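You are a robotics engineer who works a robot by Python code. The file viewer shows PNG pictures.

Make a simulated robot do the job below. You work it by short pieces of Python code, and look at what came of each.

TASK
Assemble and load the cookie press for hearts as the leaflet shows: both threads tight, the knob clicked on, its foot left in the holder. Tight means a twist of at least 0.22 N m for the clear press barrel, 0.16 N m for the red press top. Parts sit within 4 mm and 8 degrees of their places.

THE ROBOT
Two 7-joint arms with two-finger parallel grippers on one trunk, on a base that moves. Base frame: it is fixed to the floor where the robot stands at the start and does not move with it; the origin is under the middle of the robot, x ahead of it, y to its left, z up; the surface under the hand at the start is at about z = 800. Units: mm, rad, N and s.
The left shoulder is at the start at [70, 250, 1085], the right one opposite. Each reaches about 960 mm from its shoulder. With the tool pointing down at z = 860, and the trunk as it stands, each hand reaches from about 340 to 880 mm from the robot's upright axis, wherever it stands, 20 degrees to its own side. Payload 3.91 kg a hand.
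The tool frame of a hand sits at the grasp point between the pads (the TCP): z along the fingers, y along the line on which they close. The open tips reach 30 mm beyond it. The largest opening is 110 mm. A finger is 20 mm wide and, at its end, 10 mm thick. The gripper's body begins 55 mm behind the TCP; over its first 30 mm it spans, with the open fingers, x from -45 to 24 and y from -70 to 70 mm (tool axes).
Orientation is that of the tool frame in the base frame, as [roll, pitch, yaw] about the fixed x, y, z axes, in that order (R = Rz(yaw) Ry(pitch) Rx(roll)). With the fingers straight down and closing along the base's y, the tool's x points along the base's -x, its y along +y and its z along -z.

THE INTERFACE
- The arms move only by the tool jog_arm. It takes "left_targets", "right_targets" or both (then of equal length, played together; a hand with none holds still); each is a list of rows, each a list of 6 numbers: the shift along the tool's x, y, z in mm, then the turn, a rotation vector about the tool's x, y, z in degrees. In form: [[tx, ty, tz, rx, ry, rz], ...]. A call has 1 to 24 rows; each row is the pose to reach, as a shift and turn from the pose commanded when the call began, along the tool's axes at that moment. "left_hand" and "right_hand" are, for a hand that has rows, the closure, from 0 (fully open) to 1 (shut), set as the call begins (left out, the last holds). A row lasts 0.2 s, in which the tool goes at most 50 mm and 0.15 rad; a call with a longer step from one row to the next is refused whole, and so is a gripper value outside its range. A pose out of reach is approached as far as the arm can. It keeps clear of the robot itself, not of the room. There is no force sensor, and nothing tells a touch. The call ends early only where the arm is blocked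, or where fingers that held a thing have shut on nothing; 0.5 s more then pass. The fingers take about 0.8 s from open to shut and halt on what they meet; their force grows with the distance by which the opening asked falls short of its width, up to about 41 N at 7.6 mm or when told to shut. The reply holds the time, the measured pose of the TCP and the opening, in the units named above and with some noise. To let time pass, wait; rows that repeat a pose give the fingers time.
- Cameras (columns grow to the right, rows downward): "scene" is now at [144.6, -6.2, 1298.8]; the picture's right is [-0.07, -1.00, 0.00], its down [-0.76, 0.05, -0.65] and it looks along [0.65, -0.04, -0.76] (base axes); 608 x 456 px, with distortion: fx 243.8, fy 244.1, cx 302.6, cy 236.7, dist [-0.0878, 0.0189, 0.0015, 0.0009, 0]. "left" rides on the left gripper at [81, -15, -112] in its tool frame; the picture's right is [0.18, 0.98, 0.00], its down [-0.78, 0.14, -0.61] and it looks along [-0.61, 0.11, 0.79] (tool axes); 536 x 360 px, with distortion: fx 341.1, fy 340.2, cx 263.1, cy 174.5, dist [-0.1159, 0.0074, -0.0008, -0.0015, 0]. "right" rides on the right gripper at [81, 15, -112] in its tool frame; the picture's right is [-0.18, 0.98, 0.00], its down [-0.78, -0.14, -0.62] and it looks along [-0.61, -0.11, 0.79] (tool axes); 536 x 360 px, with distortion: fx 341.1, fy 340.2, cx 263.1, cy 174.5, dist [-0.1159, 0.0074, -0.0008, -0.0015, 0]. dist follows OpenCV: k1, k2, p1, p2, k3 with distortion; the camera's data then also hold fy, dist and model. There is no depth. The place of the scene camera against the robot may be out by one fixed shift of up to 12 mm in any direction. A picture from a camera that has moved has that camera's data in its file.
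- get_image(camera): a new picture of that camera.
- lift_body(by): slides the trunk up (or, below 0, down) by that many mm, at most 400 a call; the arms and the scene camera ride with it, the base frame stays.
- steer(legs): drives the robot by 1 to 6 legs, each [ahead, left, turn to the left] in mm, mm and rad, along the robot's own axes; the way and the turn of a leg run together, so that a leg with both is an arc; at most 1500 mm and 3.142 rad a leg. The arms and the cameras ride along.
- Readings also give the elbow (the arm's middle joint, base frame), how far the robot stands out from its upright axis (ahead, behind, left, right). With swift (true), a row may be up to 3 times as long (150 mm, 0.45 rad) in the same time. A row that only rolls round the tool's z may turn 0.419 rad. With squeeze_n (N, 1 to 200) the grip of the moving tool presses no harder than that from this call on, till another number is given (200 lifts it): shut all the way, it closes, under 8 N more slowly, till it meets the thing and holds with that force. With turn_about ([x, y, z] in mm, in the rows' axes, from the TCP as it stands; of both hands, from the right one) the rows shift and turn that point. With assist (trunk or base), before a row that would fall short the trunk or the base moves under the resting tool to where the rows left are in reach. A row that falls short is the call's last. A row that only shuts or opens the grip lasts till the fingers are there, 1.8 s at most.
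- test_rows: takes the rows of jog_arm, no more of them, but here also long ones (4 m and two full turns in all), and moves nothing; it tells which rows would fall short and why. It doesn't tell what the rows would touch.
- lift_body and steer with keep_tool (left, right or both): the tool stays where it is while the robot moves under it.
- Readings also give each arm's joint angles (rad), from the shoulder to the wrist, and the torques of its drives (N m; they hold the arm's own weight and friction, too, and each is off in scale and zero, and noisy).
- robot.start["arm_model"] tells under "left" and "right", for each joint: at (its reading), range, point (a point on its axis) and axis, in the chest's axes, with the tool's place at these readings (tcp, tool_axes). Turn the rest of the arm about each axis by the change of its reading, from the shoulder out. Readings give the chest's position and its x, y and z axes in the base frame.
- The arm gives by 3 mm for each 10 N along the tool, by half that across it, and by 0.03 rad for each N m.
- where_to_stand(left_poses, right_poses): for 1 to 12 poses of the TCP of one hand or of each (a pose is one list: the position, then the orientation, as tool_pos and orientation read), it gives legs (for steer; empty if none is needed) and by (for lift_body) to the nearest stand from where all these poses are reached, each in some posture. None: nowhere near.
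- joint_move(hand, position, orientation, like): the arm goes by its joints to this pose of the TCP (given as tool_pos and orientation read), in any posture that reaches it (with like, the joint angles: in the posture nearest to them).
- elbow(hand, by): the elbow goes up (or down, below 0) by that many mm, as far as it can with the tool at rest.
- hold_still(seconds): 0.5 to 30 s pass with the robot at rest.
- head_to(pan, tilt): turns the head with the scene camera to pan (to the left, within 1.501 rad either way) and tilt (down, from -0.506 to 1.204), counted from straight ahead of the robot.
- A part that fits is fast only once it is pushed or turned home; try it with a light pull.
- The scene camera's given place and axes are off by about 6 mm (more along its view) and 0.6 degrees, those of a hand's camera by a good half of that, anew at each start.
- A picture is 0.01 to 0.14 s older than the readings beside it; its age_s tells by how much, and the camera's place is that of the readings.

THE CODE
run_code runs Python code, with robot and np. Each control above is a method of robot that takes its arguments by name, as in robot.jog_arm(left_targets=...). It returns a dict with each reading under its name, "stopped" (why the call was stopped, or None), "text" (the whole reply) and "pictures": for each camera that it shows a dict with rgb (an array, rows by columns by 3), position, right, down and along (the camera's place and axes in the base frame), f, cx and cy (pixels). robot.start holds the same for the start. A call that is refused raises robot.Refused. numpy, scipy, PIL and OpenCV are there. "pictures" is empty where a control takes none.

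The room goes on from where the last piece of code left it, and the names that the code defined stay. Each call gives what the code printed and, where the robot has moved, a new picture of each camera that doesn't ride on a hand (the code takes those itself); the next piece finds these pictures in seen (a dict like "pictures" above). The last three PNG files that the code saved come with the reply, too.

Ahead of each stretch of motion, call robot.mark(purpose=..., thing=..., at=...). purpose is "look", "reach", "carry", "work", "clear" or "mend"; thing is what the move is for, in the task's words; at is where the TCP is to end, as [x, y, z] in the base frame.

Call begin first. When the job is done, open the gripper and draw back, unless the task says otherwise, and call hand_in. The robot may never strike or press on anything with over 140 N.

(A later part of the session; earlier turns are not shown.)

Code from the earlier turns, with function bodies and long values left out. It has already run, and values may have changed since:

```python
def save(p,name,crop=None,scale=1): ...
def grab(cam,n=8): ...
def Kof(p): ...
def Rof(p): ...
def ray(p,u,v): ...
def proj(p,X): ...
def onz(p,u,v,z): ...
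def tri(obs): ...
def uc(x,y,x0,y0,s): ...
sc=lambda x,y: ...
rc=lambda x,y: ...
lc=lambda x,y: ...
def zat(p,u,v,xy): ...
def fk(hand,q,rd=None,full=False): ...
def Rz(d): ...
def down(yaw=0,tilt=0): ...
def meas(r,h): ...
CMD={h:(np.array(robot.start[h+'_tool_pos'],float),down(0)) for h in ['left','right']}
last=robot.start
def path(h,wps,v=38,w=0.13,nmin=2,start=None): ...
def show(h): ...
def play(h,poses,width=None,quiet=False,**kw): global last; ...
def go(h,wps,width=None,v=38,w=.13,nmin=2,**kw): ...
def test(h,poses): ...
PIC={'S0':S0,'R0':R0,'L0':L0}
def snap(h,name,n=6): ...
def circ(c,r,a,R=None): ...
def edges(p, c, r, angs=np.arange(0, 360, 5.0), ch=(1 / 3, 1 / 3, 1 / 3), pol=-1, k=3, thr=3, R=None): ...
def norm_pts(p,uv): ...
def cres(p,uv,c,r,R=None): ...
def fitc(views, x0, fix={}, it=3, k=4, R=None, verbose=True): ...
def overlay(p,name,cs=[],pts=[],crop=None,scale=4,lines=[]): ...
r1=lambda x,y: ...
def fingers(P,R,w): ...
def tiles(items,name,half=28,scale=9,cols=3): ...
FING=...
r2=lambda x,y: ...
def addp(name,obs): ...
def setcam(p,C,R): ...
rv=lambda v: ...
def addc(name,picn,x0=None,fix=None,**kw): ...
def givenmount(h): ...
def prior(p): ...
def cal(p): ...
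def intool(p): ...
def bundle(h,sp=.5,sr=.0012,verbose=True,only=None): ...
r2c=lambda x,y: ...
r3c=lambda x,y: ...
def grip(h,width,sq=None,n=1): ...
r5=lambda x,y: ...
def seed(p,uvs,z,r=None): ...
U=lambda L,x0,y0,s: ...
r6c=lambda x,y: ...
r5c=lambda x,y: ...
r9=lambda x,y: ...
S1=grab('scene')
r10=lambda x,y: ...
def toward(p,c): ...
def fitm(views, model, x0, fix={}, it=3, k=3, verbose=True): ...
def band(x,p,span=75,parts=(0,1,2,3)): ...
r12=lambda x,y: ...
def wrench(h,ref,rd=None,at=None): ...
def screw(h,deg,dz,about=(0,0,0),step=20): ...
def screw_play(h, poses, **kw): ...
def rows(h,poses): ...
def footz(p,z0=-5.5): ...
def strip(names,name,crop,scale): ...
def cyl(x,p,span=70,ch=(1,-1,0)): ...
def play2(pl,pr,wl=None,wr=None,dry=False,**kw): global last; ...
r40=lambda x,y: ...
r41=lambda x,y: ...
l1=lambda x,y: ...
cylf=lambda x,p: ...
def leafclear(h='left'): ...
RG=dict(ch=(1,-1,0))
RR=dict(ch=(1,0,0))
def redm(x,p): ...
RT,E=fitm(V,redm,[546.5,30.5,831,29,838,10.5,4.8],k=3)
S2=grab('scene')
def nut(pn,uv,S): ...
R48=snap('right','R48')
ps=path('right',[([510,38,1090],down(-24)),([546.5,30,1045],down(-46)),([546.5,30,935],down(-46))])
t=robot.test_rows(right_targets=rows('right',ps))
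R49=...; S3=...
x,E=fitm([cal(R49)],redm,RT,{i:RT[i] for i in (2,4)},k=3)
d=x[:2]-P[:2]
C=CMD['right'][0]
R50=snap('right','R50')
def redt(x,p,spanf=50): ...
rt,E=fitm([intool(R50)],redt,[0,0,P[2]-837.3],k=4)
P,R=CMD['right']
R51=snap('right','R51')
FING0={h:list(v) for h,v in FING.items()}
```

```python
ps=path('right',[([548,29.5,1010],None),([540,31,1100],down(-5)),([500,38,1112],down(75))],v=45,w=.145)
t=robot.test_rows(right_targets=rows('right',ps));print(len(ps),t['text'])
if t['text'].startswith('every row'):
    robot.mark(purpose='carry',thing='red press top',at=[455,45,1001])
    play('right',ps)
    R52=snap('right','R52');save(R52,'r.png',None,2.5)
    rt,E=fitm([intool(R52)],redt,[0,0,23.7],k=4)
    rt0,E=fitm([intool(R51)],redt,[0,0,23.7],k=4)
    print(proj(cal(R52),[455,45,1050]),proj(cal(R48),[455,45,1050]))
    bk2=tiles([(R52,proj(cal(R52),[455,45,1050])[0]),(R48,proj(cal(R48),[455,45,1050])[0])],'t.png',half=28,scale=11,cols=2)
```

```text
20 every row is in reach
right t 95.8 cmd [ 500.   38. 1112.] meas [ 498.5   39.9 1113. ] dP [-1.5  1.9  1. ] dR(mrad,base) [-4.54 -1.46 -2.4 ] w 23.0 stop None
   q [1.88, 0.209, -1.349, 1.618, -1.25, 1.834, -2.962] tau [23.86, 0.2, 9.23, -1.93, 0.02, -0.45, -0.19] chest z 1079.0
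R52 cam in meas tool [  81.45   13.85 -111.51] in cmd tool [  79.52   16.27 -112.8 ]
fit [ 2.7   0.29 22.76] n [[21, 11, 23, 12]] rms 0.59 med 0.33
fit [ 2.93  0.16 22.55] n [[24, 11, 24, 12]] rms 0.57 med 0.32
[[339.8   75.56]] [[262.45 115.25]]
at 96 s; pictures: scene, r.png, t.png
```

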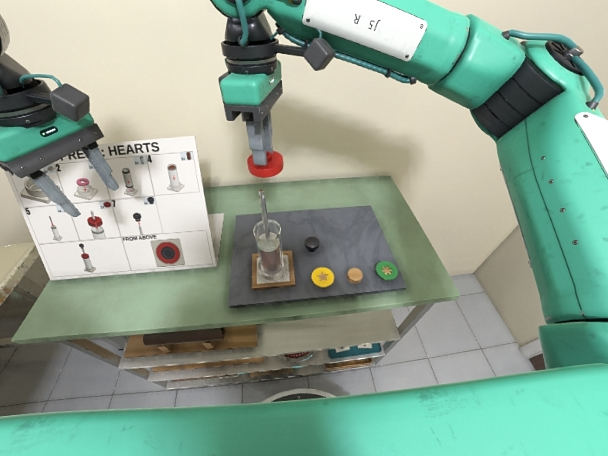

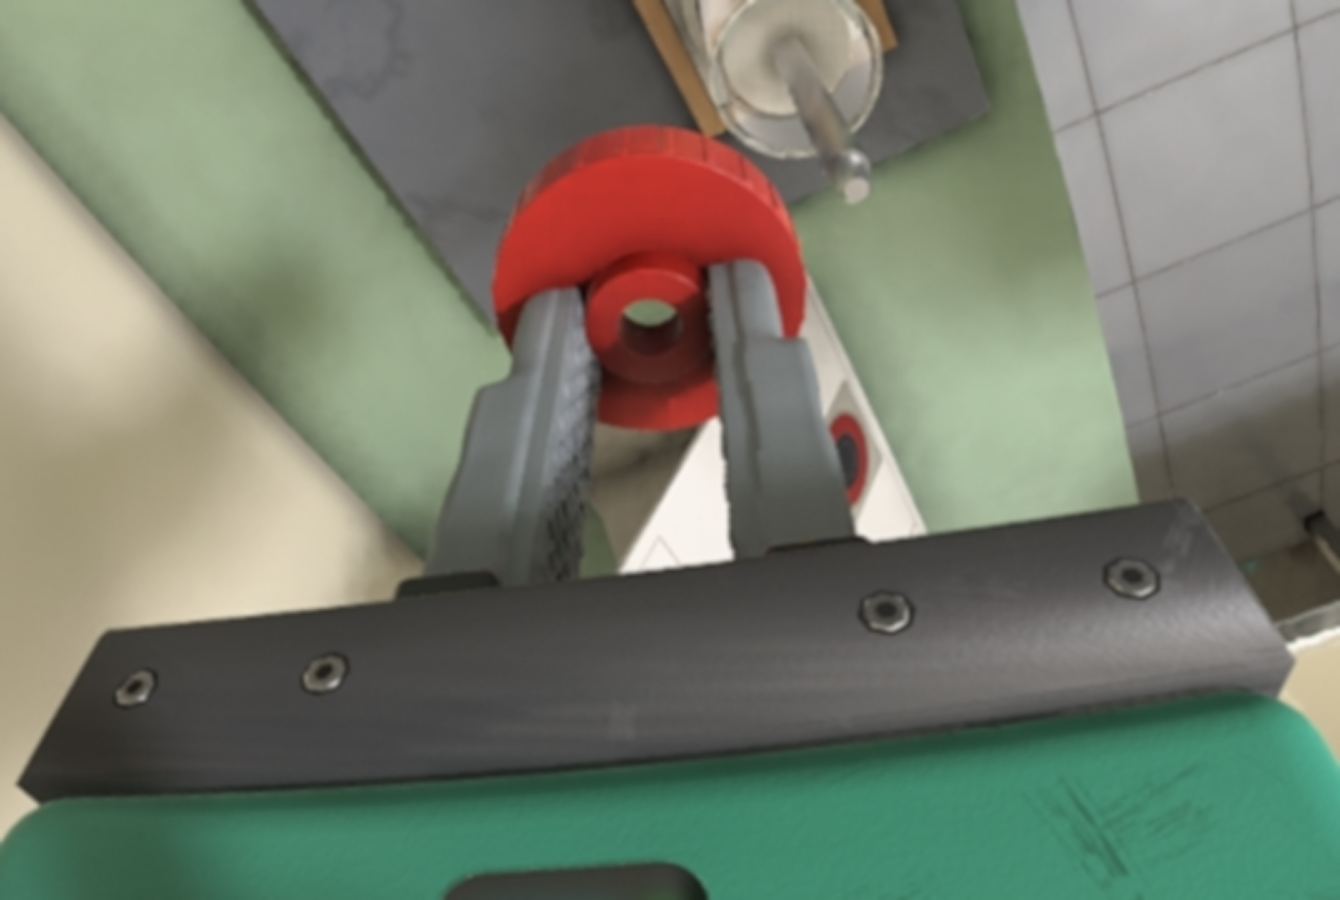

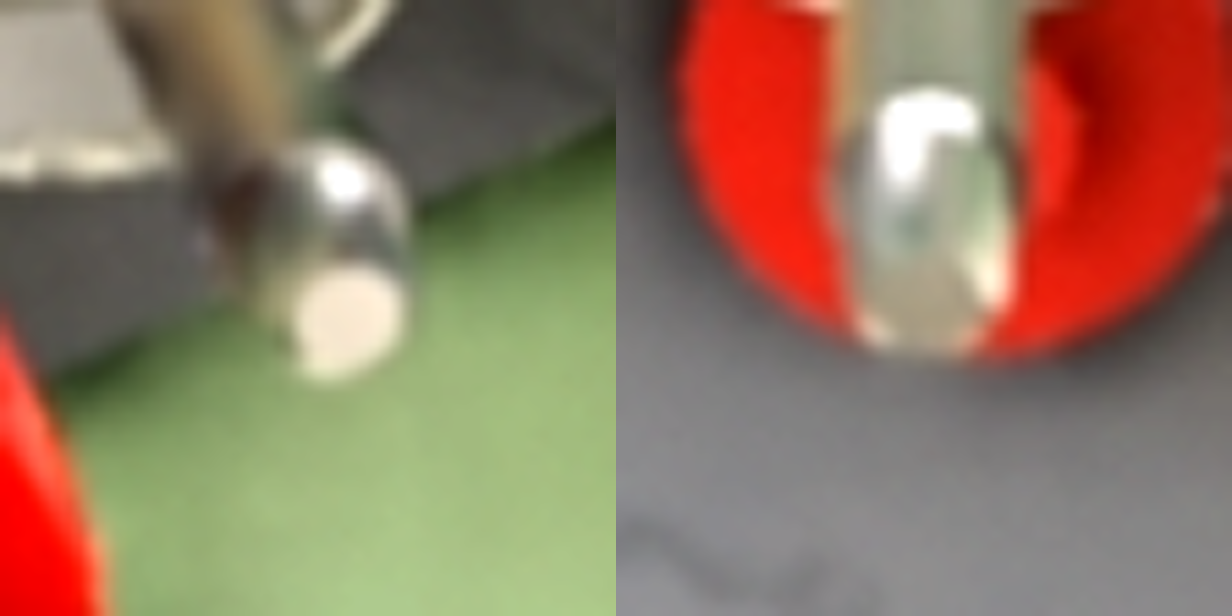

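```python
o52=bk2(347,322)[1:];o48=bk2(922,302)[1:]
print(tri([(cal(R52),)+o52,(cal(R48),)+o48]),onz(cal(R52),*o52,1050),onz(cal(R48),*o48,1050))
def redt2(x,p):
    Q=rv(np.array([x[3],x[4],0])/1000);c=lambda dz:np.array(x[:3])+Q[:,2]*dz;a=toward(p,x)
    return [(c(8.15),x[5],dict(angs=a+np.arange(-50,51,5.),R=Q,**RR)),(c(0),x[6],dict(angs=a+np.arange(-50,51,10.),R=Q,**RR)),(c(0),x[7],dict(angs=np.arange(70,320,15.),pol=1,R=Q,**RR)),(c(8.15),x[5],dict(angs=186+np.arange(-17,17,3.),R=Q,**RG))]
x50,_=fitm([intool(R50)],redt2,[1.3,0,22,0,0,29.8,11.9,5.4],{2:21.9,3:0,4:0},k=3)
for p in [R51,R52]:
    x,E=fitm([intool(p)],redt2,np.r_[2,0,23.7,0,0,x50[5:]],{3:0,5:x50[5],6:x50[6],7:x50[7]},k=3)
    x,E=fitm([intool(p)],redt2,np.r_[2,0,23.7,0,0,x50[5:]],{2:23.7,3:0,4:0},k=3)
P,R=prior(R52);print(P,P-CMD['right'][0],R[:,2]*1000)
b52,_=fitm([cal(R52)],lambda x,p:band(x,p,70,(2,)),[455,45,955.5,3.72,25.94,25.08],{2:955.5,3:3.72,4:26.1,5:25.08},k=2)
b48,_=fitm([cal(R48)],lambda x,p:band(x,p,88,(0,2)),[455,45,955.5,3.72,25.94,25.08],{2:955.5,3:3.72,4:26.1,5:25.08},k=2)
strip(['R50','R52'],'a.png',(190,40,330,185),5)
```

```text
(array([ 453.8 ,   44.88, 1051.2 ]), [0.27, 0.27]) [ 453.92   45.64 1050.  ] [ 454.2    44.58 1050.  ]
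fit [ 1.52  0.09 21.9   0.    0.   29.68 11.93  5.71] n [[18, 11, 17, 12]] rms 0.35 med 0.17
fit [ 3.12  0.21 22.08  0.    2.22 29.68 11.93  5.71] n [[20, 11, 17, 12]] rms 0.45 med 0.18
fit [ 2.22  0.02 23.7   0.    0.   29.99 12.1   5.76] n [[20, 11, 17, 12]] rms 0.46 med 0.17
fit [ 2.7   0.45 22.82  0.   -5.37 29.68 11.93  5.71] n [[17, 11, 15, 12]] rms 0.47 med 0.21
fit [ 2.11  0.34 23.7   0.    0.   29.92 12.17  5.74] n [[17, 11, 15, 12]] rms 0.47 med 0.14
[ 498.93   39.5  1112.37] [-1.07  1.5   0.37] [   1.13   -4.38 -999.99]
fit [454.55  44.34 955.5    3.72  26.1   25.08] n [[31]] rms 0.25 med 0.15
fit [454.11  44.55 955.5    3.72  26.1   25.08] n [[40, 39]] rms 0.53 med 0.19
at 96 s; pictures: a.png
```

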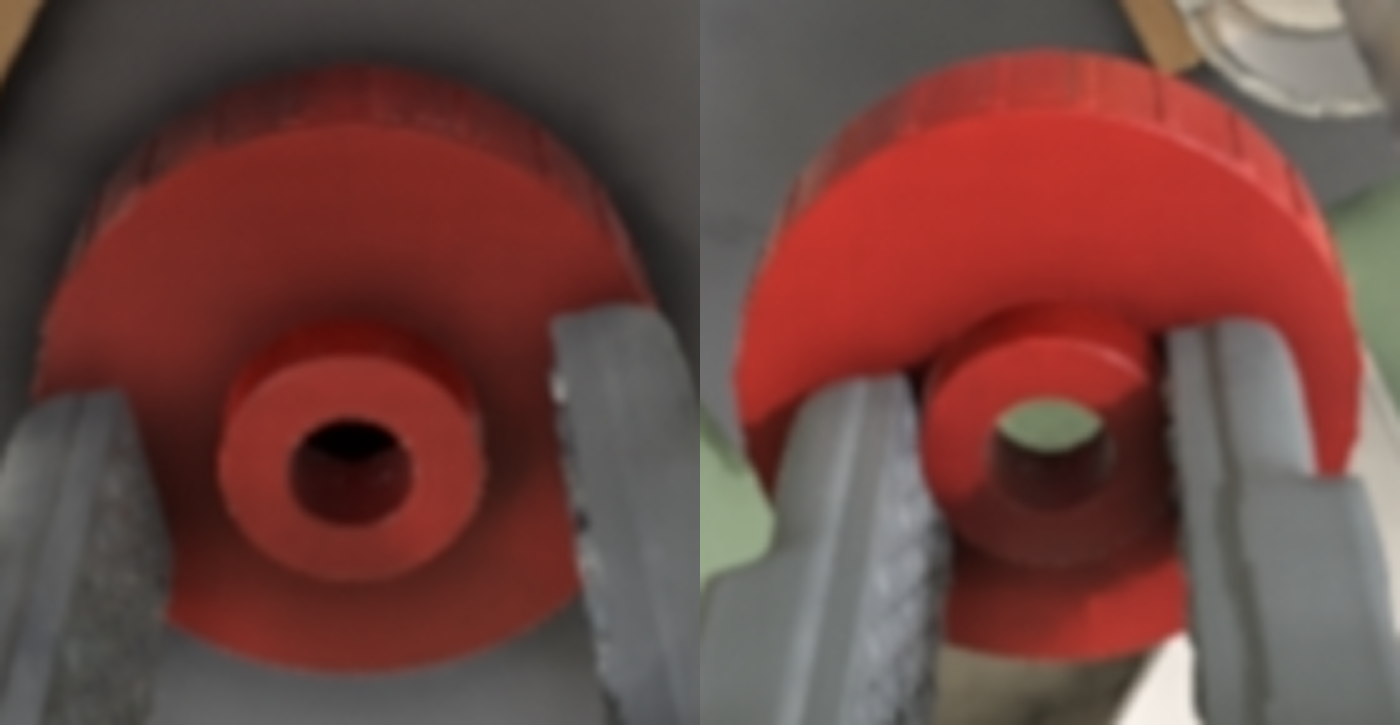

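```python
go('right',[([463,45,1110],None),([455.4,46.3,1101],None),([455.4,46.3,1086],None)],v=20)
free=last
R53=snap('right','R53');P,R=prior(R53);print(P,R.T@(np.array([454,45,1050.5])-P))
tip=R.T@(np.array([454,45,1050.5])-P)
overlay(intool(R53),'r.png',[np.r_[tip,2.8]],crop=(190,0,330,180),scale=6);save(R53,'r2.png',(240,110,280,150),20)
```

```text
right t 97.3 cmd [ 455.4   46.3 1086. ] meas [ 454.2   47.6 1087.1] dP [-1.2  1.3  1.1] dR(mrad,base) [-3.05  0.2   0.6 ] w 23.0 stop None
   q [1.873, 0.215, -1.368, 1.763, -1.229, 1.77, -2.84] tau [22.09, 1.4, 9.76, -1.9, -0.03, -0.44, -0.29] chest z 1079.5
R53 cam in meas tool [  81.78   14.6  -111.06] in cmd tool [  80.51   16.11 -112.4 ]
[ 454.23   47.13 1086.24] [ 2.01 -0.27 35.75]
at 97 s; pictures: scene, r.png, r2.png
```

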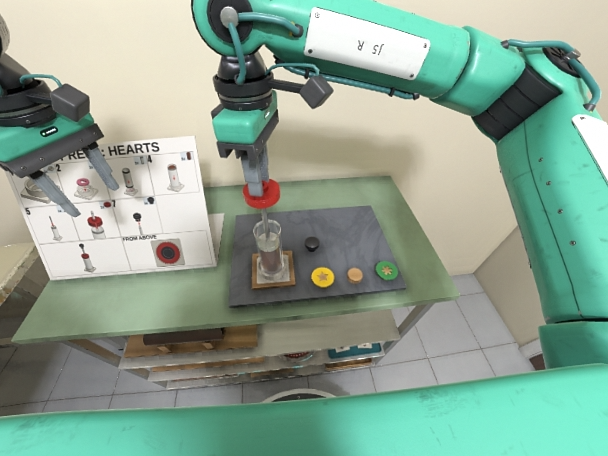

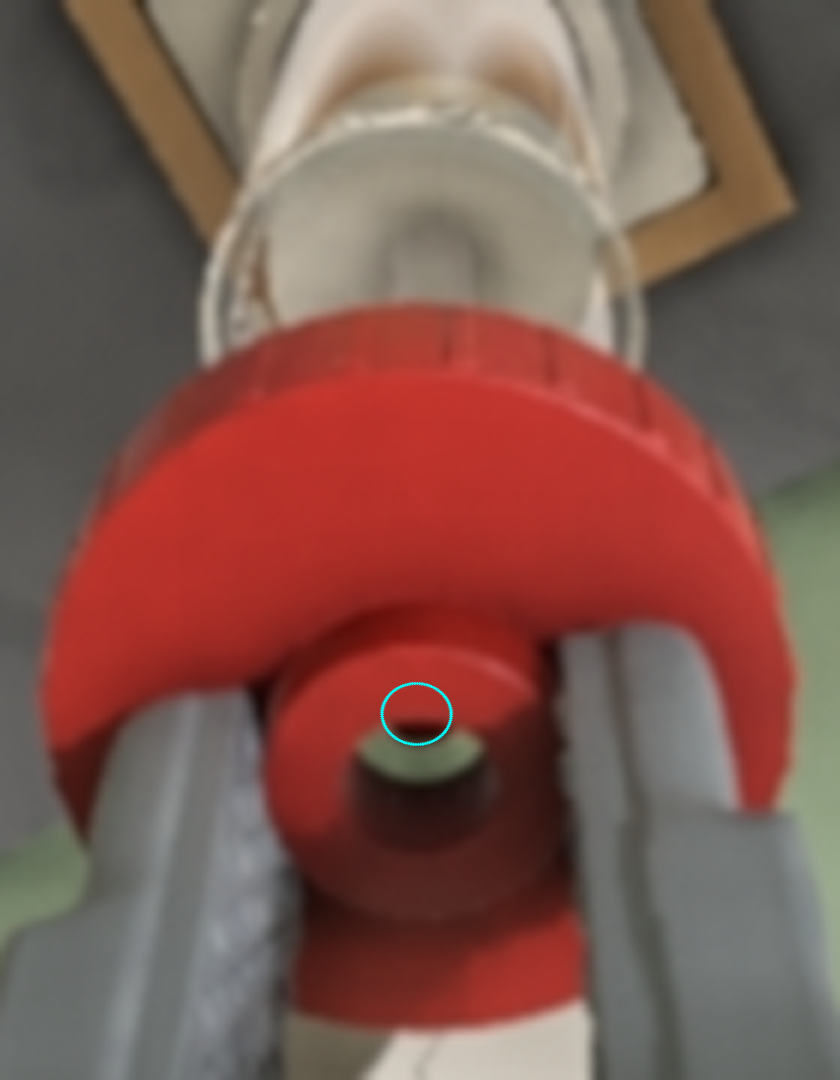

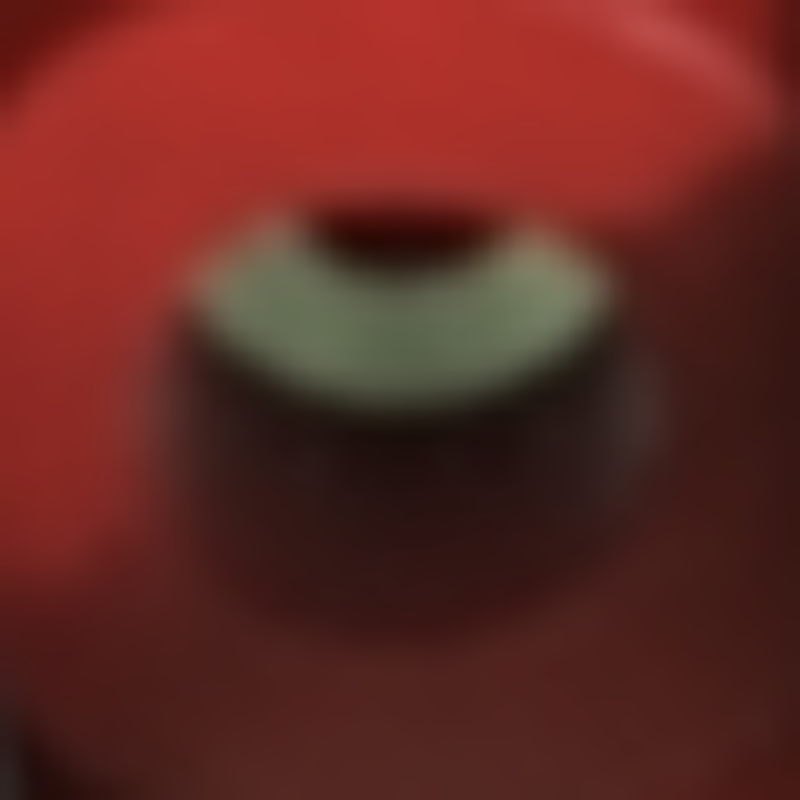

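```python
go('right',[([455.4,46.3,1068],None),([455.6,46.1,1010],None)],v=14)
wrench('right',free,at=[0,0,40])
R54=snap('right','R54');P,R=prior(R54);print(P,R.T@(np.array([454.4,44.6,960.4])-P))
save(R54,'r.png',None,2.5)
fo,Eo=fitc([(intool(R54),dict(angs=np.r_[np.arange(-100,-40,3),np.arange(60,110,3)]))],[2,0,P[2]-840.1,31.9],{2:P[2]-840.1},k=2)
x,E=fitm([intool(R54)],lambda x,p:redt(x,p)[:1],[2.4,.3,23.2],{0:2.4},k=2)
```

```text
right t 99.0 cmd [ 455.6   46.1 1010. ] meas [ 454.7   46.1 1010.5] dP [-0.9  0.   0.5] dR(mrad,base) [-3.05  0.2   0.6 ] w 23.0 stop None
   q [1.765, 0.23, -1.442, 1.845, -1.347, 1.686, -2.813] tau [22.46, 0.79, 9.84, -0.88, -0.16, -0.25, -0.28] chest z 1079.4
   force on tool ~ [-0.27  0.7  -0.12] dtau [ 0.37 -0.61  0.08  1.02 -0.13  0.19  0.01]
R54 cam in meas tool [  81.38   14.6  -113.57] in cmd tool [  81.28   15.49 -114.3 ]
[ 454.77   45.87 1010.91] [ 1.18  0.1  50.51]
fit [  1.92   0.15 170.81  31.93] n [37] rms 0.39 med 0.23
fit [ 2.4   0.55 23.13] n [[23]] rms 0.69 med 0.34
at 99 s; pictures: scene, r.png
```

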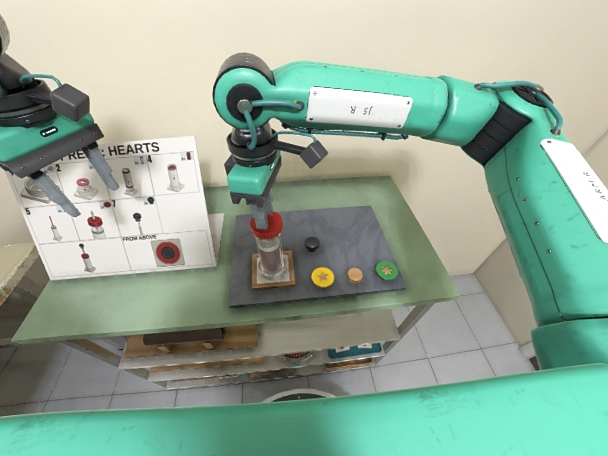

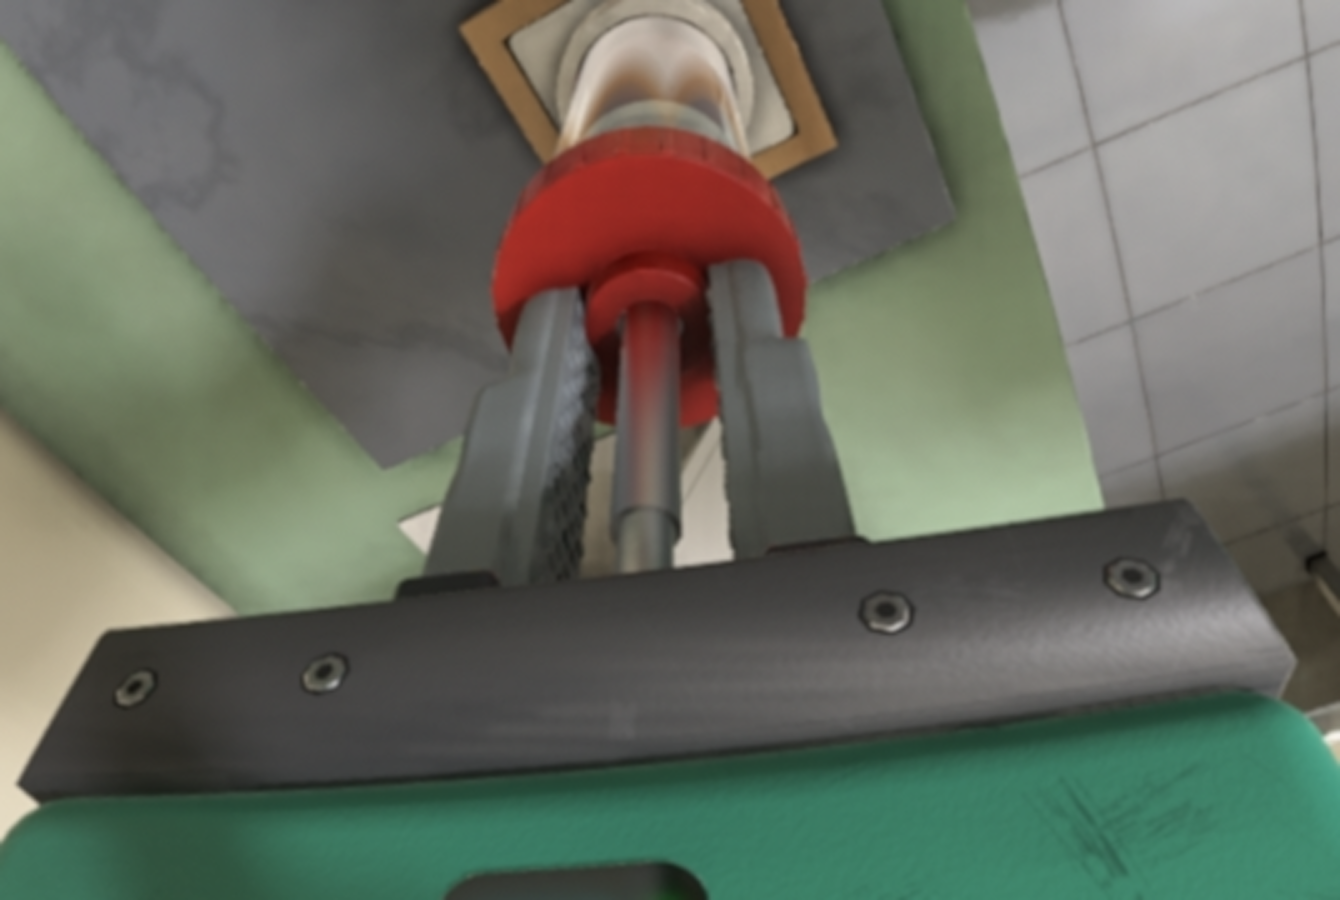

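```python
free=last;P,R=CMD['right']
def topz(p,z0=23.2,x0=2.4):
    P,R=prior(p);T=intool(p)
    fo,Eo=fitc([(T,dict(angs=np.r_[np.arange(-100,-40,3),np.arange(60,110,3)]))],[x0,0,P[2]-840.1,31.9],{3:31.93},k=2,verbose=False)
    x,E=fitm([T],lambda x,p:[([x[0],x[1],x[2]+8.15],29.81,dict(angs=np.arange(-50,71,3.),**RR)),([x[0],x[1],x[2]+8.15],29.81,dict(angs=np.r_[np.arange(167,176,2.),np.arange(204,212,2.)],**RG)),(x[:3],11.94,dict(angs=np.arange(-30,51,8.),**RR))],[x0,.3,z0],k=3,verbose=False)
    print('   tool',P,'foot in tool',fo[:3],'hub in tool',x,'hub top z %.2f'%(P[2]-x[2]));return x
go('right',[(P+R@np.array([-.9,-.2,2]),None),(P+R@np.array([-.9,-.2,10]),None)],v=4)
F=wrench('right',free,at=[0,0,40]);p=snap('right','R55');topz(p)
if F[2]<3.5:
    go('right',[(CMD['right'][0]+[0,0,-2.5],None)],v=4)
    F=wrench('right',free,at=[0,0,40]);p=snap('right','R56');topz(p)
save(p,'r.png',(170,0,360,240),4.5)
```

```text
right t 100.0 cmd [ 456.03   46.92 1000.  ] meas [ 455.9   46.4 1002.1] dP [-0.13 -0.52  2.1 ] dR(mrad,base) [-2.74  1.35  0.59] w 23.0 stop None
   q [1.749, 0.23, -1.452, 1.85, -1.361, 1.676, -2.812] tau [21.4, 0.02, 9.46, -0.93, -0.01, -0.6, -0.3] chest z 1079.5
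   force on tool ~ [ 0.67 -1.48  1.87] dtau [-1.06 -0.77 -0.38 -0.05  0.15 -0.35 -0.02]
R55 cam in meas tool [  81.27   14.35 -113.15] in cmd tool [  81.48   14.22 -115.5 ]
   tool [ 456.07   46.2  1002.3 ] foot in tool [  2.97  -0.3  162.41] hub in tool [ 2.63  0.64 22.95] hub top z 979.35
right t 100.7 cmd [456.03  46.92 997.5 ] meas [ 456.4   46.5 1001.9] dP [ 0.37 -0.42  4.4 ] dR(mrad,base) [-3.05  0.2   0.6 ] w 23.0 stop None
   q [1.749, 0.23, -1.454, 1.848, -1.363, 1.676, -2.813] tau [18.34, -1.15, 6.04, 0.28, 0.26, -0.58, -0.32] chest z 1079.6
   force on tool ~ [ 1.85 -1.29 10.73] dtau [-4.12 -1.94 -3.8   1.16  0.42 -0.33 -0.04]
R56 cam in meas tool [  81.42   14.38 -113.16] in cmd tool [  81.4    13.93 -117.8 ]
   tool [ 456.55   46.24 1002.12] foot in tool [  2.93   0.22 161.  ] hub in tool [ 2.53  0.53 23.14] hub top z 978.98
at 101 s; pictures: scene, r.png
```

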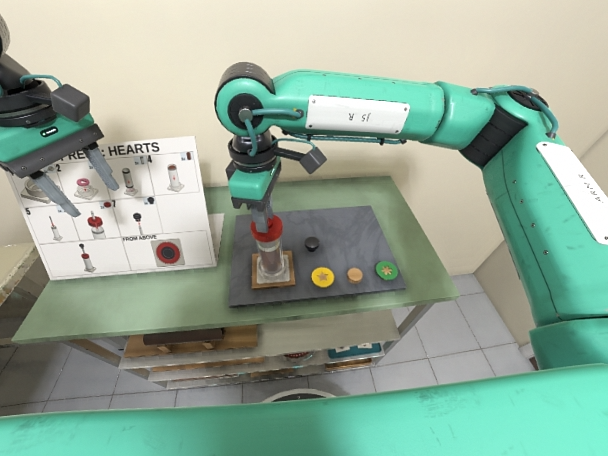

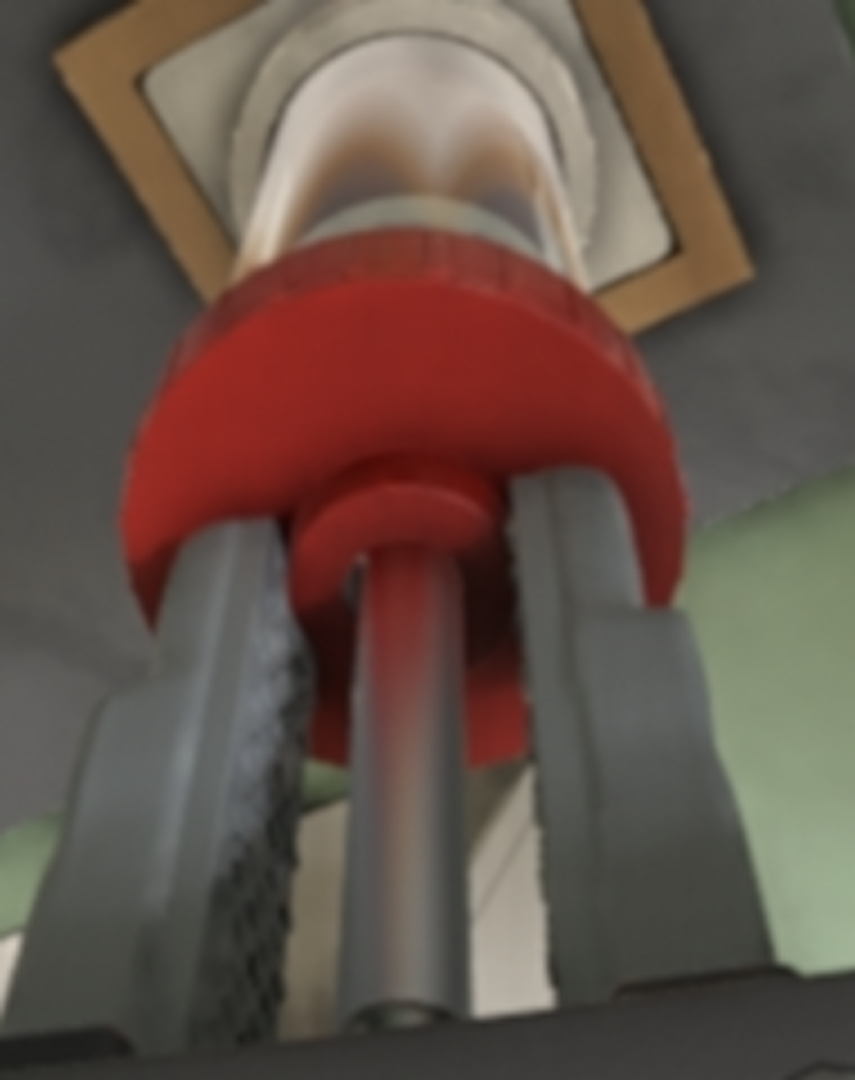

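```python
robot.mark(purpose='work',thing='red press top',at=[455,45,998])
try:
    play('right',screw('right',326,-.6,(2.3,.3,0),22))
    F=wrench('right',free,at=[0,0,40]);p=snap('right','R57');topz(p);save(p,'r.png',(170,0,360,240),4.5)
except robot.Refused as e: print('refused',e)
```

```text
right t 104.2 cmd [454.68  47.05 996.9 ] meas [455.   47.6 999.3] dP [0.32 0.55 2.4 ] dR(mrad,base) [ 0.19 -0.56  4.18] w 23.0 stop None
   q [2.339, 0.112, -2.072, 1.852, -0.855, 1.094, 2.594] tau [17.93, 1.76, 5.76, -3.56, 0.03, -0.81, -0.25] chest z 1079.5
   force on tool ~ [-1.55 -2.06  7.29] dtau [-4.53  0.97 -4.08 -2.68  0.19 -0.56  0.03]
R57 cam in meas tool [  79.97   14.18 -112.51] in cmd tool [  79.61   13.43 -114.9 ]
   tool [455.23  48.13 999.14] foot in tool [  3.79   0.57 159.03] hub in tool [ 1.72  0.44 24.4 ] hub top z 974.74
at 104 s; pictures: scene, r.png
```

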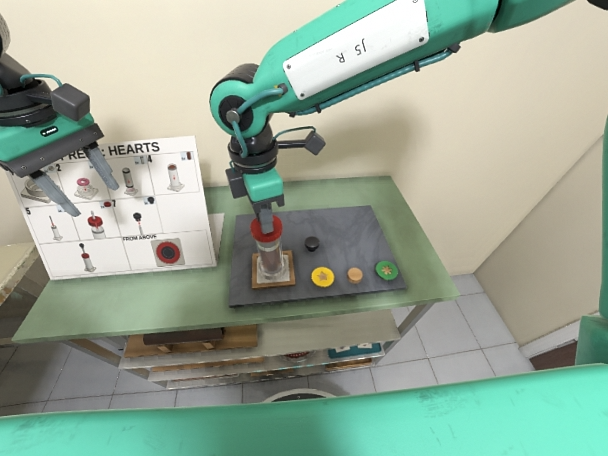

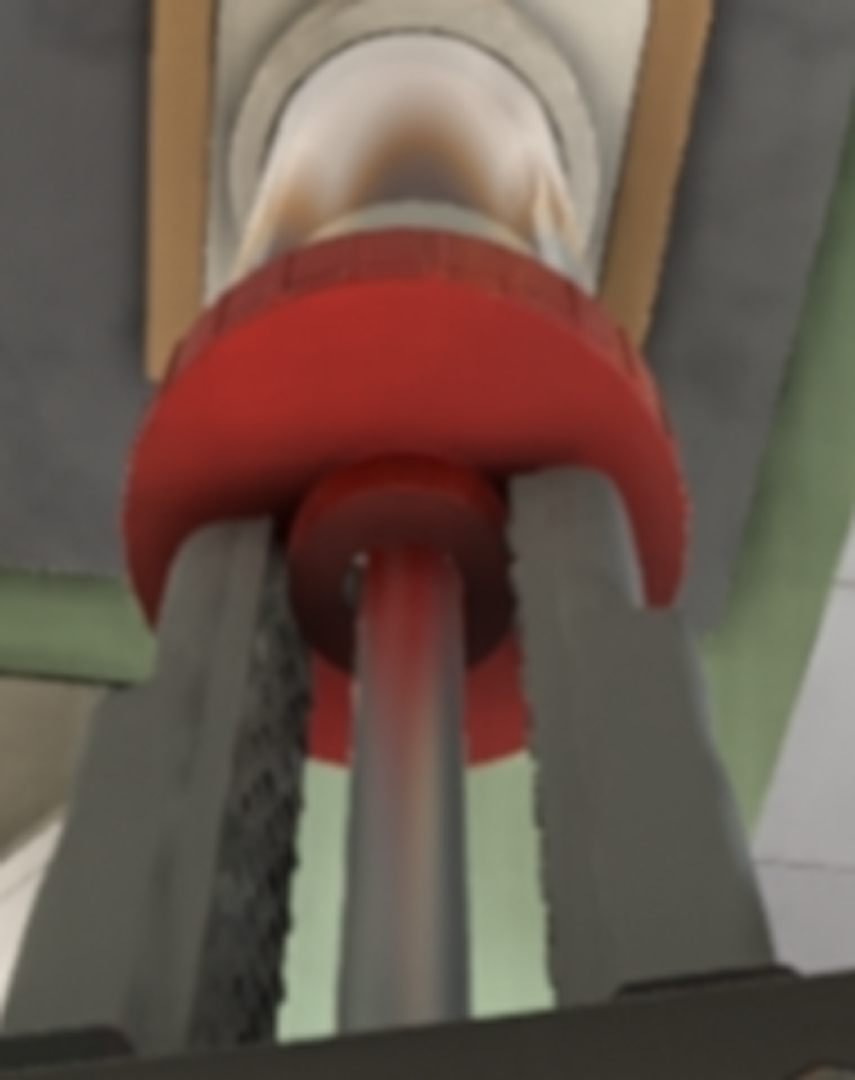

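```python
def rewind(h,deg,Pend,step=23):
    P,R=CMD[h];n=int(np.ceil(deg/step))
    return [(P+(np.array(Pend)-P)*min(1,i/5),Rz(deg*i/n)@R) for i in range(1,n+1)]
P,R=CMD['right']
first=[(P+[0,0,2.2],R)]*2
CMD['right']=first[0];rw=rewind('right',312,[455.1,44.6,1000.2]);CMD['right']=(P,R)
play('right',first+rw,width=40)
free=last;p=snap('right','R58');topz(p,24.5,0);save(p,'r.png',(170,0,360,240),4.5)
grip('right',0,25)
for i,a in enumerate([110,110,100]):
    play('right',screw('right',a,-a*.0075,(0,0,0),22))
    wrench('right',free,at=[0,0,40]);p=snap('right','R6%d'%i);topz(p,24.5,0)
    if abs(last['right_joint torques'][6]+.25)>.15 or last['stopped']: break
save(p,'r2.png',(170,0,360,240),4.5)
```

```text
right t 107.9 cmd [ 455.1   44.6 1000.2] meas [ 454.3   44.6 1000.5] dP [-0.8  0.   0.3] dR(mrad,base) [-4.48  4.3   2.94] w 40.2 stop None
   q [1.759, 0.236, -1.461, 1.852, -1.351, 1.667, -2.573] tau [22.54, -0.07, 9.73, -0.94, -0.01, -0.33, -0.26] chest z 1078.3
R58 cam in meas tool [  81.05   13.47 -113.59] in cmd tool [  80.8    13.75 -114.4 ]
   tool [ 454.91   44.3  1000.98] foot in tool [  0.44  -0.76 163.  ] hub in tool [ 0.87 -0.08 24.35] hub top z 976.63
right t 108.9 cmd [ 455.1   44.6 1000.2] meas [ 454.6   44.7 1000.3] dP [-0.5  0.1  0.1] dR(mrad,base) [-4.36 -1.69  2.95] w 23.2 stop None
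   q [1.759, 0.236, -1.463, 1.855, -1.356, 1.665, -2.571] tau [22.72, 0.51, 9.89, -1.01, 0.16, -0.48, -0.28] chest z 1078.2
right t 110.2 cmd [455.1   44.6  999.38] meas [ 454.8   45.8 1001.4] dP [-0.3   1.2   2.02] dR(mrad,base) [ 1.22  3.17 -2.38] w 23.2 stop None
   q [1.901, 0.243, -1.613, 1.854, -1.251, 1.517, -0.689] tau [21.48, 0.79, 8.56, -1.48, 0.06, -0.58, -0.21] chest z 1078.1
   force on tool ~ [-0.02 -0.92  2.72] dtau [-1.06  0.86 -1.17 -0.54  0.07 -0.25  0.05]
R60 cam in meas tool [  79.39   13.6  -111.28] in cmd tool [  80.12   14.53 -113.52]
   tool [ 454.82   44.87 1000.62] foot in tool [  1.01   0.49 160.3 ] hub in tool [ 0.84  0.01 24.37] hub top z 976.24
right t 111.7 cmd [455.1   44.6  998.55] meas [455.6  44.7 999.3] dP [0.5  0.1  0.75] dR(mrad,base) [ 1.62 -2.59 -5.52] w 23.2 stop None
   q [2.098, 0.213, -1.819, 1.857, -1.103, 1.323, 1.159] tau [20.18, 0.38, 8.0, -2.22, 0.07, -0.66, -0.2] chest z 1078.2
   force on tool ~ [-0.4  -1.33  4.13] dtau [-2.36  0.45 -1.73 -1.28  0.08 -0.33  0.06]
R61 cam in meas tool [  80.92   14.43 -113.97] in cmd tool [  81.     15.02 -114.95]
   tool [455.55  44.9  999.88] foot in tool [  0.88   0.52 159.51] hub in tool [-0.48 -0.26 25.8 ] hub top z 974.07
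right t 113.1 cmd [455.1  44.6 997.8] meas [455.2  44.6 998.8] dP [0.1 0.  1. ] dR(mrad,base) [ 1.84 -4.33 -8.19] w 23.2 stop None
   q [2.351, 0.113, -2.087, 1.861, -0.848, 1.079, 2.737] tau [17.37, 2.1, 6.45, -3.39, 0.29, -0.25, -0.18] chest z 1079.4
   force on tool ~ [-0.31  0.36  4.54] dtau [-5.17  2.17 -3.28 -2.45  0.3   0.08  0.08]
R62 cam in meas tool [  80.67   14.7  -113.95] in cmd tool [  80.67   15.78 -114.8 ]
   tool [455.25  44.71 999.37] foot in tool [  1.35   0.5  159.15] hub in tool [-0.1   0.87 25.91] hub top z 973.46
at 113 s; pictures: scene, r.png, r2.png
```

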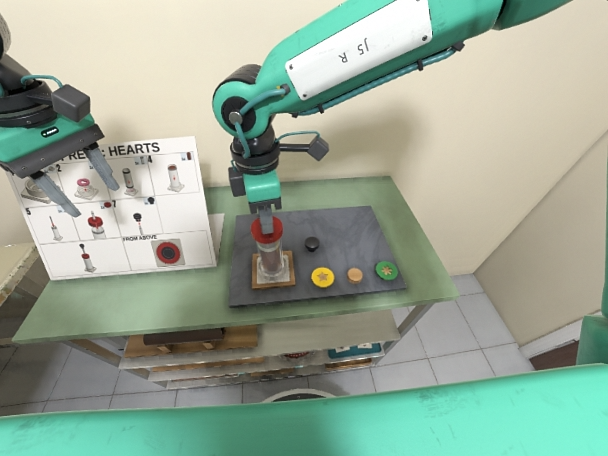

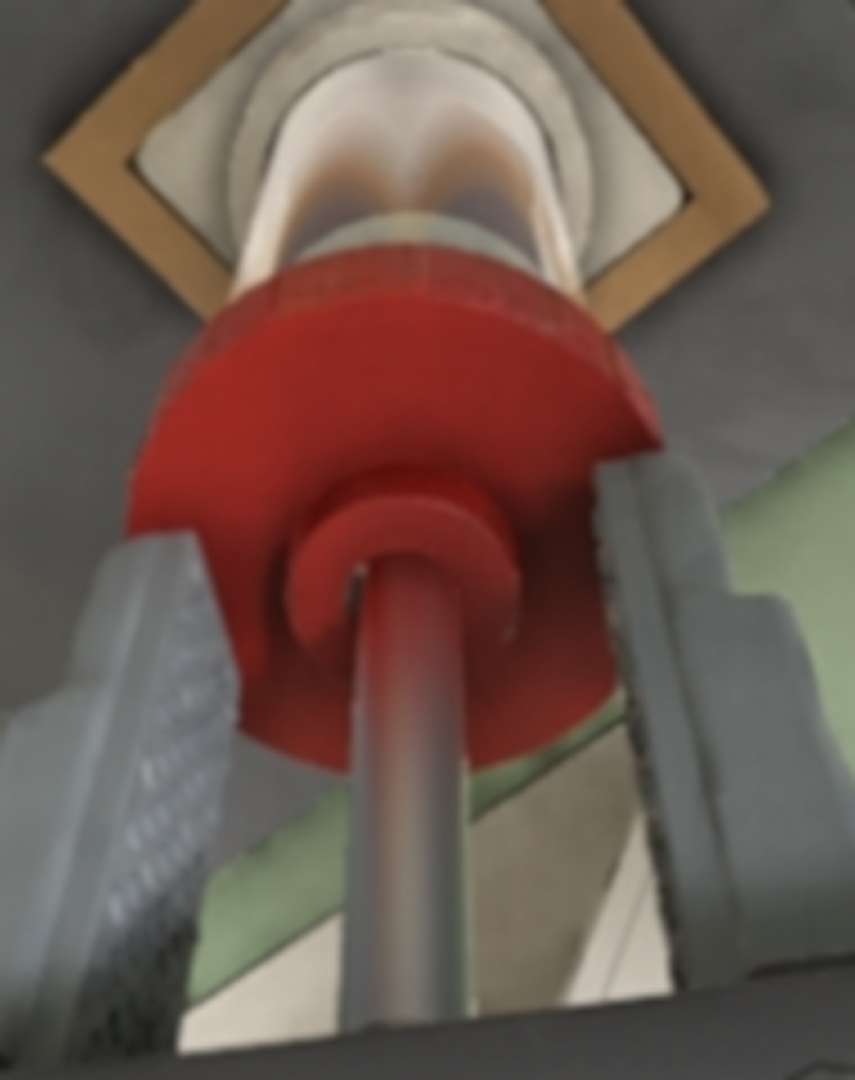

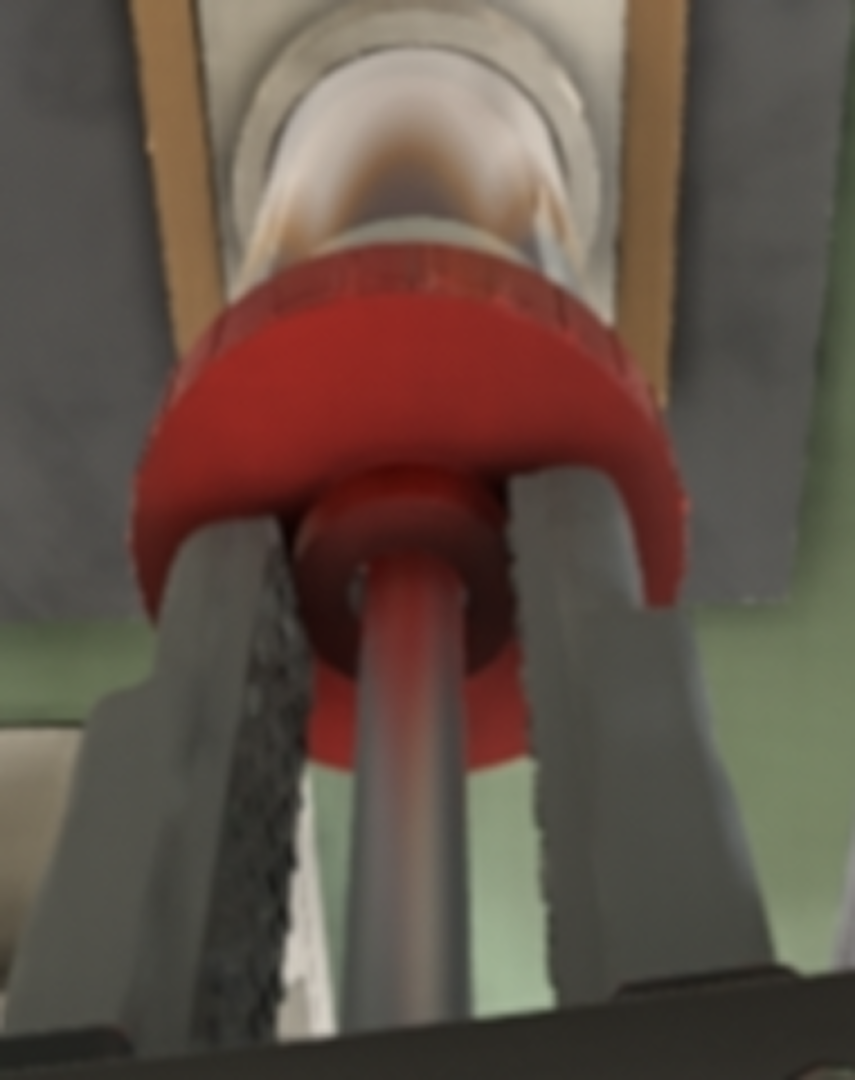

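```python
def stroke(back,z,parts,tag):
    global free
    P,R=CMD['right'];first=[(P+[0,0,1.0],R)]*2
    CMD['right']=first[0];rw=rewind('right',back,[455.1,44.6,z]);CMD['right']=(P,R)
    play('right',first+rw,width=40)
    if last['stopped']: return True
    free=last;p=snap('right',tag+'o');topz(p,24.5,0)
    grip('right',0,25)
    for i,a in enumerate(parts):
        play('right',screw('right',a,-a*.0068,(0,0,0),22))
        wrench('right',free,at=[0,0,40]);p=snap('right',tag+str(i));topz(p,24.5,0)
        if abs(last['right_joint torques'][6]+.25)>.15 or last['stopped']: save(p,'r2.png',(170,0,360,240),4.5);return True
    save(p,'r2.png',(170,0,360,240),4.5);return False
done=stroke(335,999.0,[110,110,110],'T3');print(done)
```

```text
right t 117.0 cmd [455.1  44.6 999. ] meas [ 454.4   46.1 1000.5] dP [-0.7  1.5  1.5] dR(mrad,base) [-3.25  3.48  0.14] w 40.2 stop None
   q [1.735, 0.232, -1.442, 1.852, -1.368, 1.686, -2.826] tau [23.12, -0.45, 9.43, -1.11, -0.08, -0.31, -0.19] chest z 1078.7
T3o cam in meas tool [  81.33   13.43 -112.34] in cmd tool [  79.59   14.17 -114.2 ]
   tool [ 454.95   45.75 1000.27] foot in tool [  1.66  -1.06 159.5 ] hub in tool [ 1.62 -0.11 24.73] hub top z 975.53
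right t 118.2 cmd [455.1  44.6 999. ] meas [ 454.7   45.9 1000.1] dP [-0.4  1.3  1.1] dR(mrad,base) [-1.8   1.06  2.14] w 21.5 stop None
   q [1.735, 0.232, -1.442, 1.854, -1.372, 1.684, -2.827] tau [22.24, -0.47, 9.96, -0.96, 0.19, -0.29, -0.28] chest z 1078.7
right t 119.7 cmd [455.1   44.6  998.25] meas [456.7  45.8 999.3] dP [1.6  1.2  1.05] dR(mrad,base) [ 0.76 -1.72 -1.18] w 21.4 stop None
   q [1.864, 0.244, -1.58, 1.857, -1.285, 1.548, -0.939] tau [22.22, 0.41, 10.07, -1.33, 0.14, -0.57, -0.26] chest z 1079.1
   force on tool ~ [ 0.82 -1.   -0.55] dtau [-0.9   0.86  0.64 -0.22  0.22 -0.26 -0.07]
T30 cam in meas tool [  80.38   14.07 -113.46] in cmd tool [  79.83   15.88 -114.45]
   tool [456.69  45.34 999.62] foot in tool [  1.26  -0.1  160.22] hub in tool [ 2.23  0.17 23.52] hub top z 976.10
right t 121.4 cmd [455.1  44.6 997.5] meas [454.3  44.6 998.7] dP [-0.8  0.   1.2] dR(mrad,base) [-0.7   1.97  0.68] w 21.4 stop None
   q [2.047, 0.223, -1.772, 1.857, -1.145, 1.368, 0.913] tau [21.92, 1.69, 8.63, -3.34, -0.39, -0.6, -0.21] chest z 1078.7
   force on tool ~ [-2.04 -1.05  1.  ] dtau [-1.2   2.14 -0.8  -2.23 -0.31 -0.29 -0.02]
T31 cam in meas tool [  81.76   15.93 -111.57] in cmd tool [  81.34   15.47 -112.6 ]
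   tool [454.99  44.44 998.07] foot in tool [  1.89   0.5  157.84] hub in tool [ 1.03  0.1  25.02] hub top z 973.04
right t 123.3 cmd [455.1   44.6  996.76] meas [454.5  44.9 996.8] dP [-0.6   0.3   0.04] dR(mrad,base) [ 2.45  2.36 -1.45] w 21.4 stop None
   q [2.309, 0.134, -2.049, 1.861, -0.89, 1.112, 2.674] tau [20.63, 3.68, 8.37, -5.37, 0.03, -0.24, -0.28] chest z 1079.1
   force on tool ~ [-1.01  0.46 -3.01] dtau [-2.49  4.13 -1.06 -4.26  0.11  0.07 -0.09]
T32 cam in meas tool [  82.16   14.25 -114.82] in cmd tool [  82.03   14.68 -114.64]
   tool [455.01  44.41 997.84] foot in tool [  2.11  -0.03 157.8 ] hub in tool [ 0.81  0.57 25.66] hub top z 972.18
False
at 123 s; pictures: scene, r2.png
```

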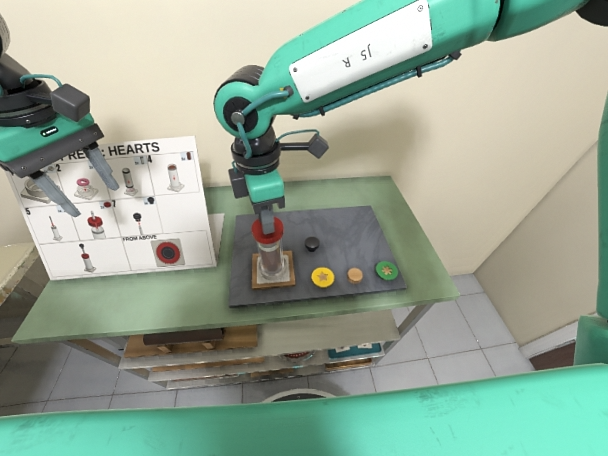

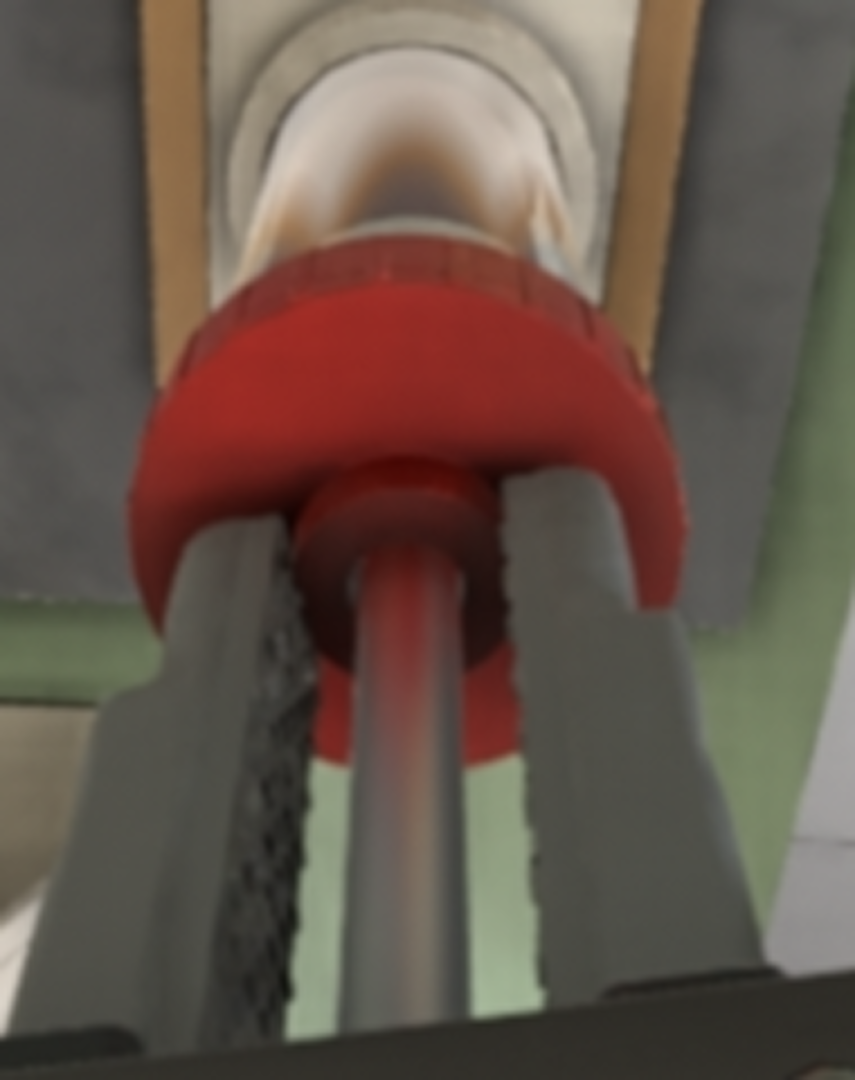

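```python
done=stroke(330,996.8,[66,44,44,44,44,44,44],'T4');print(done)
```

```text
right t 127.9 cmd [455.1  44.6 996.8] meas [454.4  44.9 996.7] dP [-0.7  0.3 -0.1] dR(mrad,base) [-1.36 -1.3  -1.86] w 39.6 stop None
   q [1.731, 0.236, -1.443, 1.861, -1.381, 1.684, -2.82] tau [23.09, -0.62, 9.97, -0.66, 0.03, -0.29, -0.2] chest z 1079.3
T4o cam in meas tool [  81.06   13.4  -113.84] in cmd tool [  80.8    14.48 -113.8 ]
   tool [455.11  44.62 997.22] foot in tool [  0.54   0.69 157.45] hub in tool [ 0.61  0.59 23.86] hub top z 973.36
right t 128.9 cmd [455.1  44.6 996.8] meas [454.5  44.9 997.2] dP [-0.6  0.3  0.4] dR(mrad,base) [ 3.3   0.81 -2.86] w 22.6 stop None
   q [1.73, 0.237, -1.442, 1.861, -1.379, 1.681, -2.82] tau [21.4, -0.58, 9.17, -0.02, 0.08, -0.4, -0.25] chest z 1079.3
right t 130.0 cmd [455.1   44.6  996.35] meas [454.6  45.1 996.8] dP [-0.5   0.5   0.45] dR(mrad,base) [-2.73  0.53  1.06] w 22.5 stop None
   q [1.796, 0.241, -1.51, 1.859, -1.332, 1.618, -1.688] tau [22.49, 0.7, 9.73, -1.26, 0.02, -0.52, -0.27] chest z 1078.8
   force on tool ~ [-0.25 -0.84  0.8 ] dtau [-0.6   1.32 -0.24 -0.6  -0.01 -0.23 -0.07]
T40 cam in meas tool [  81.16   12.86 -114.05] in cmd tool [  81.47   13.65 -114.55]
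   tool [454.64  44.08 997.43] foot in tool [  0.67   0.46 158.4 ] hub in tool [ 1.39  0.11 24.04] hub top z 973.40
right t 130.9 cmd [455.1   44.6  996.05] meas [454.5  45.4 996.5] dP [-0.6   0.8   0.45] dR(mrad,base) [-1.87  3.66  5.82] w 21.7 stop None
   q [1.855, 0.243, -1.573, 1.855, -1.286, 1.557, -0.944] tau [21.25, 0.26, 9.05, -1.18, 0.01, -0.4, -0.09] chest z 1078.4
   force on tool ~ [-0.31 -0.4   2.81] dtau [-1.84  0.88 -0.92 -0.52 -0.02 -0.11  0.11]
T41 cam in meas tool [  80.4    14.44 -112.69] in cmd tool [  81.21   14.7  -113.25]
   tool [454.61  45.15 996.43] foot in tool [  0.15   0.78 158.18] hub in tool [ 0.48 -0.05 24.48] hub top z 971.95
True
at 131 s; pictures: scene, r2.png
```

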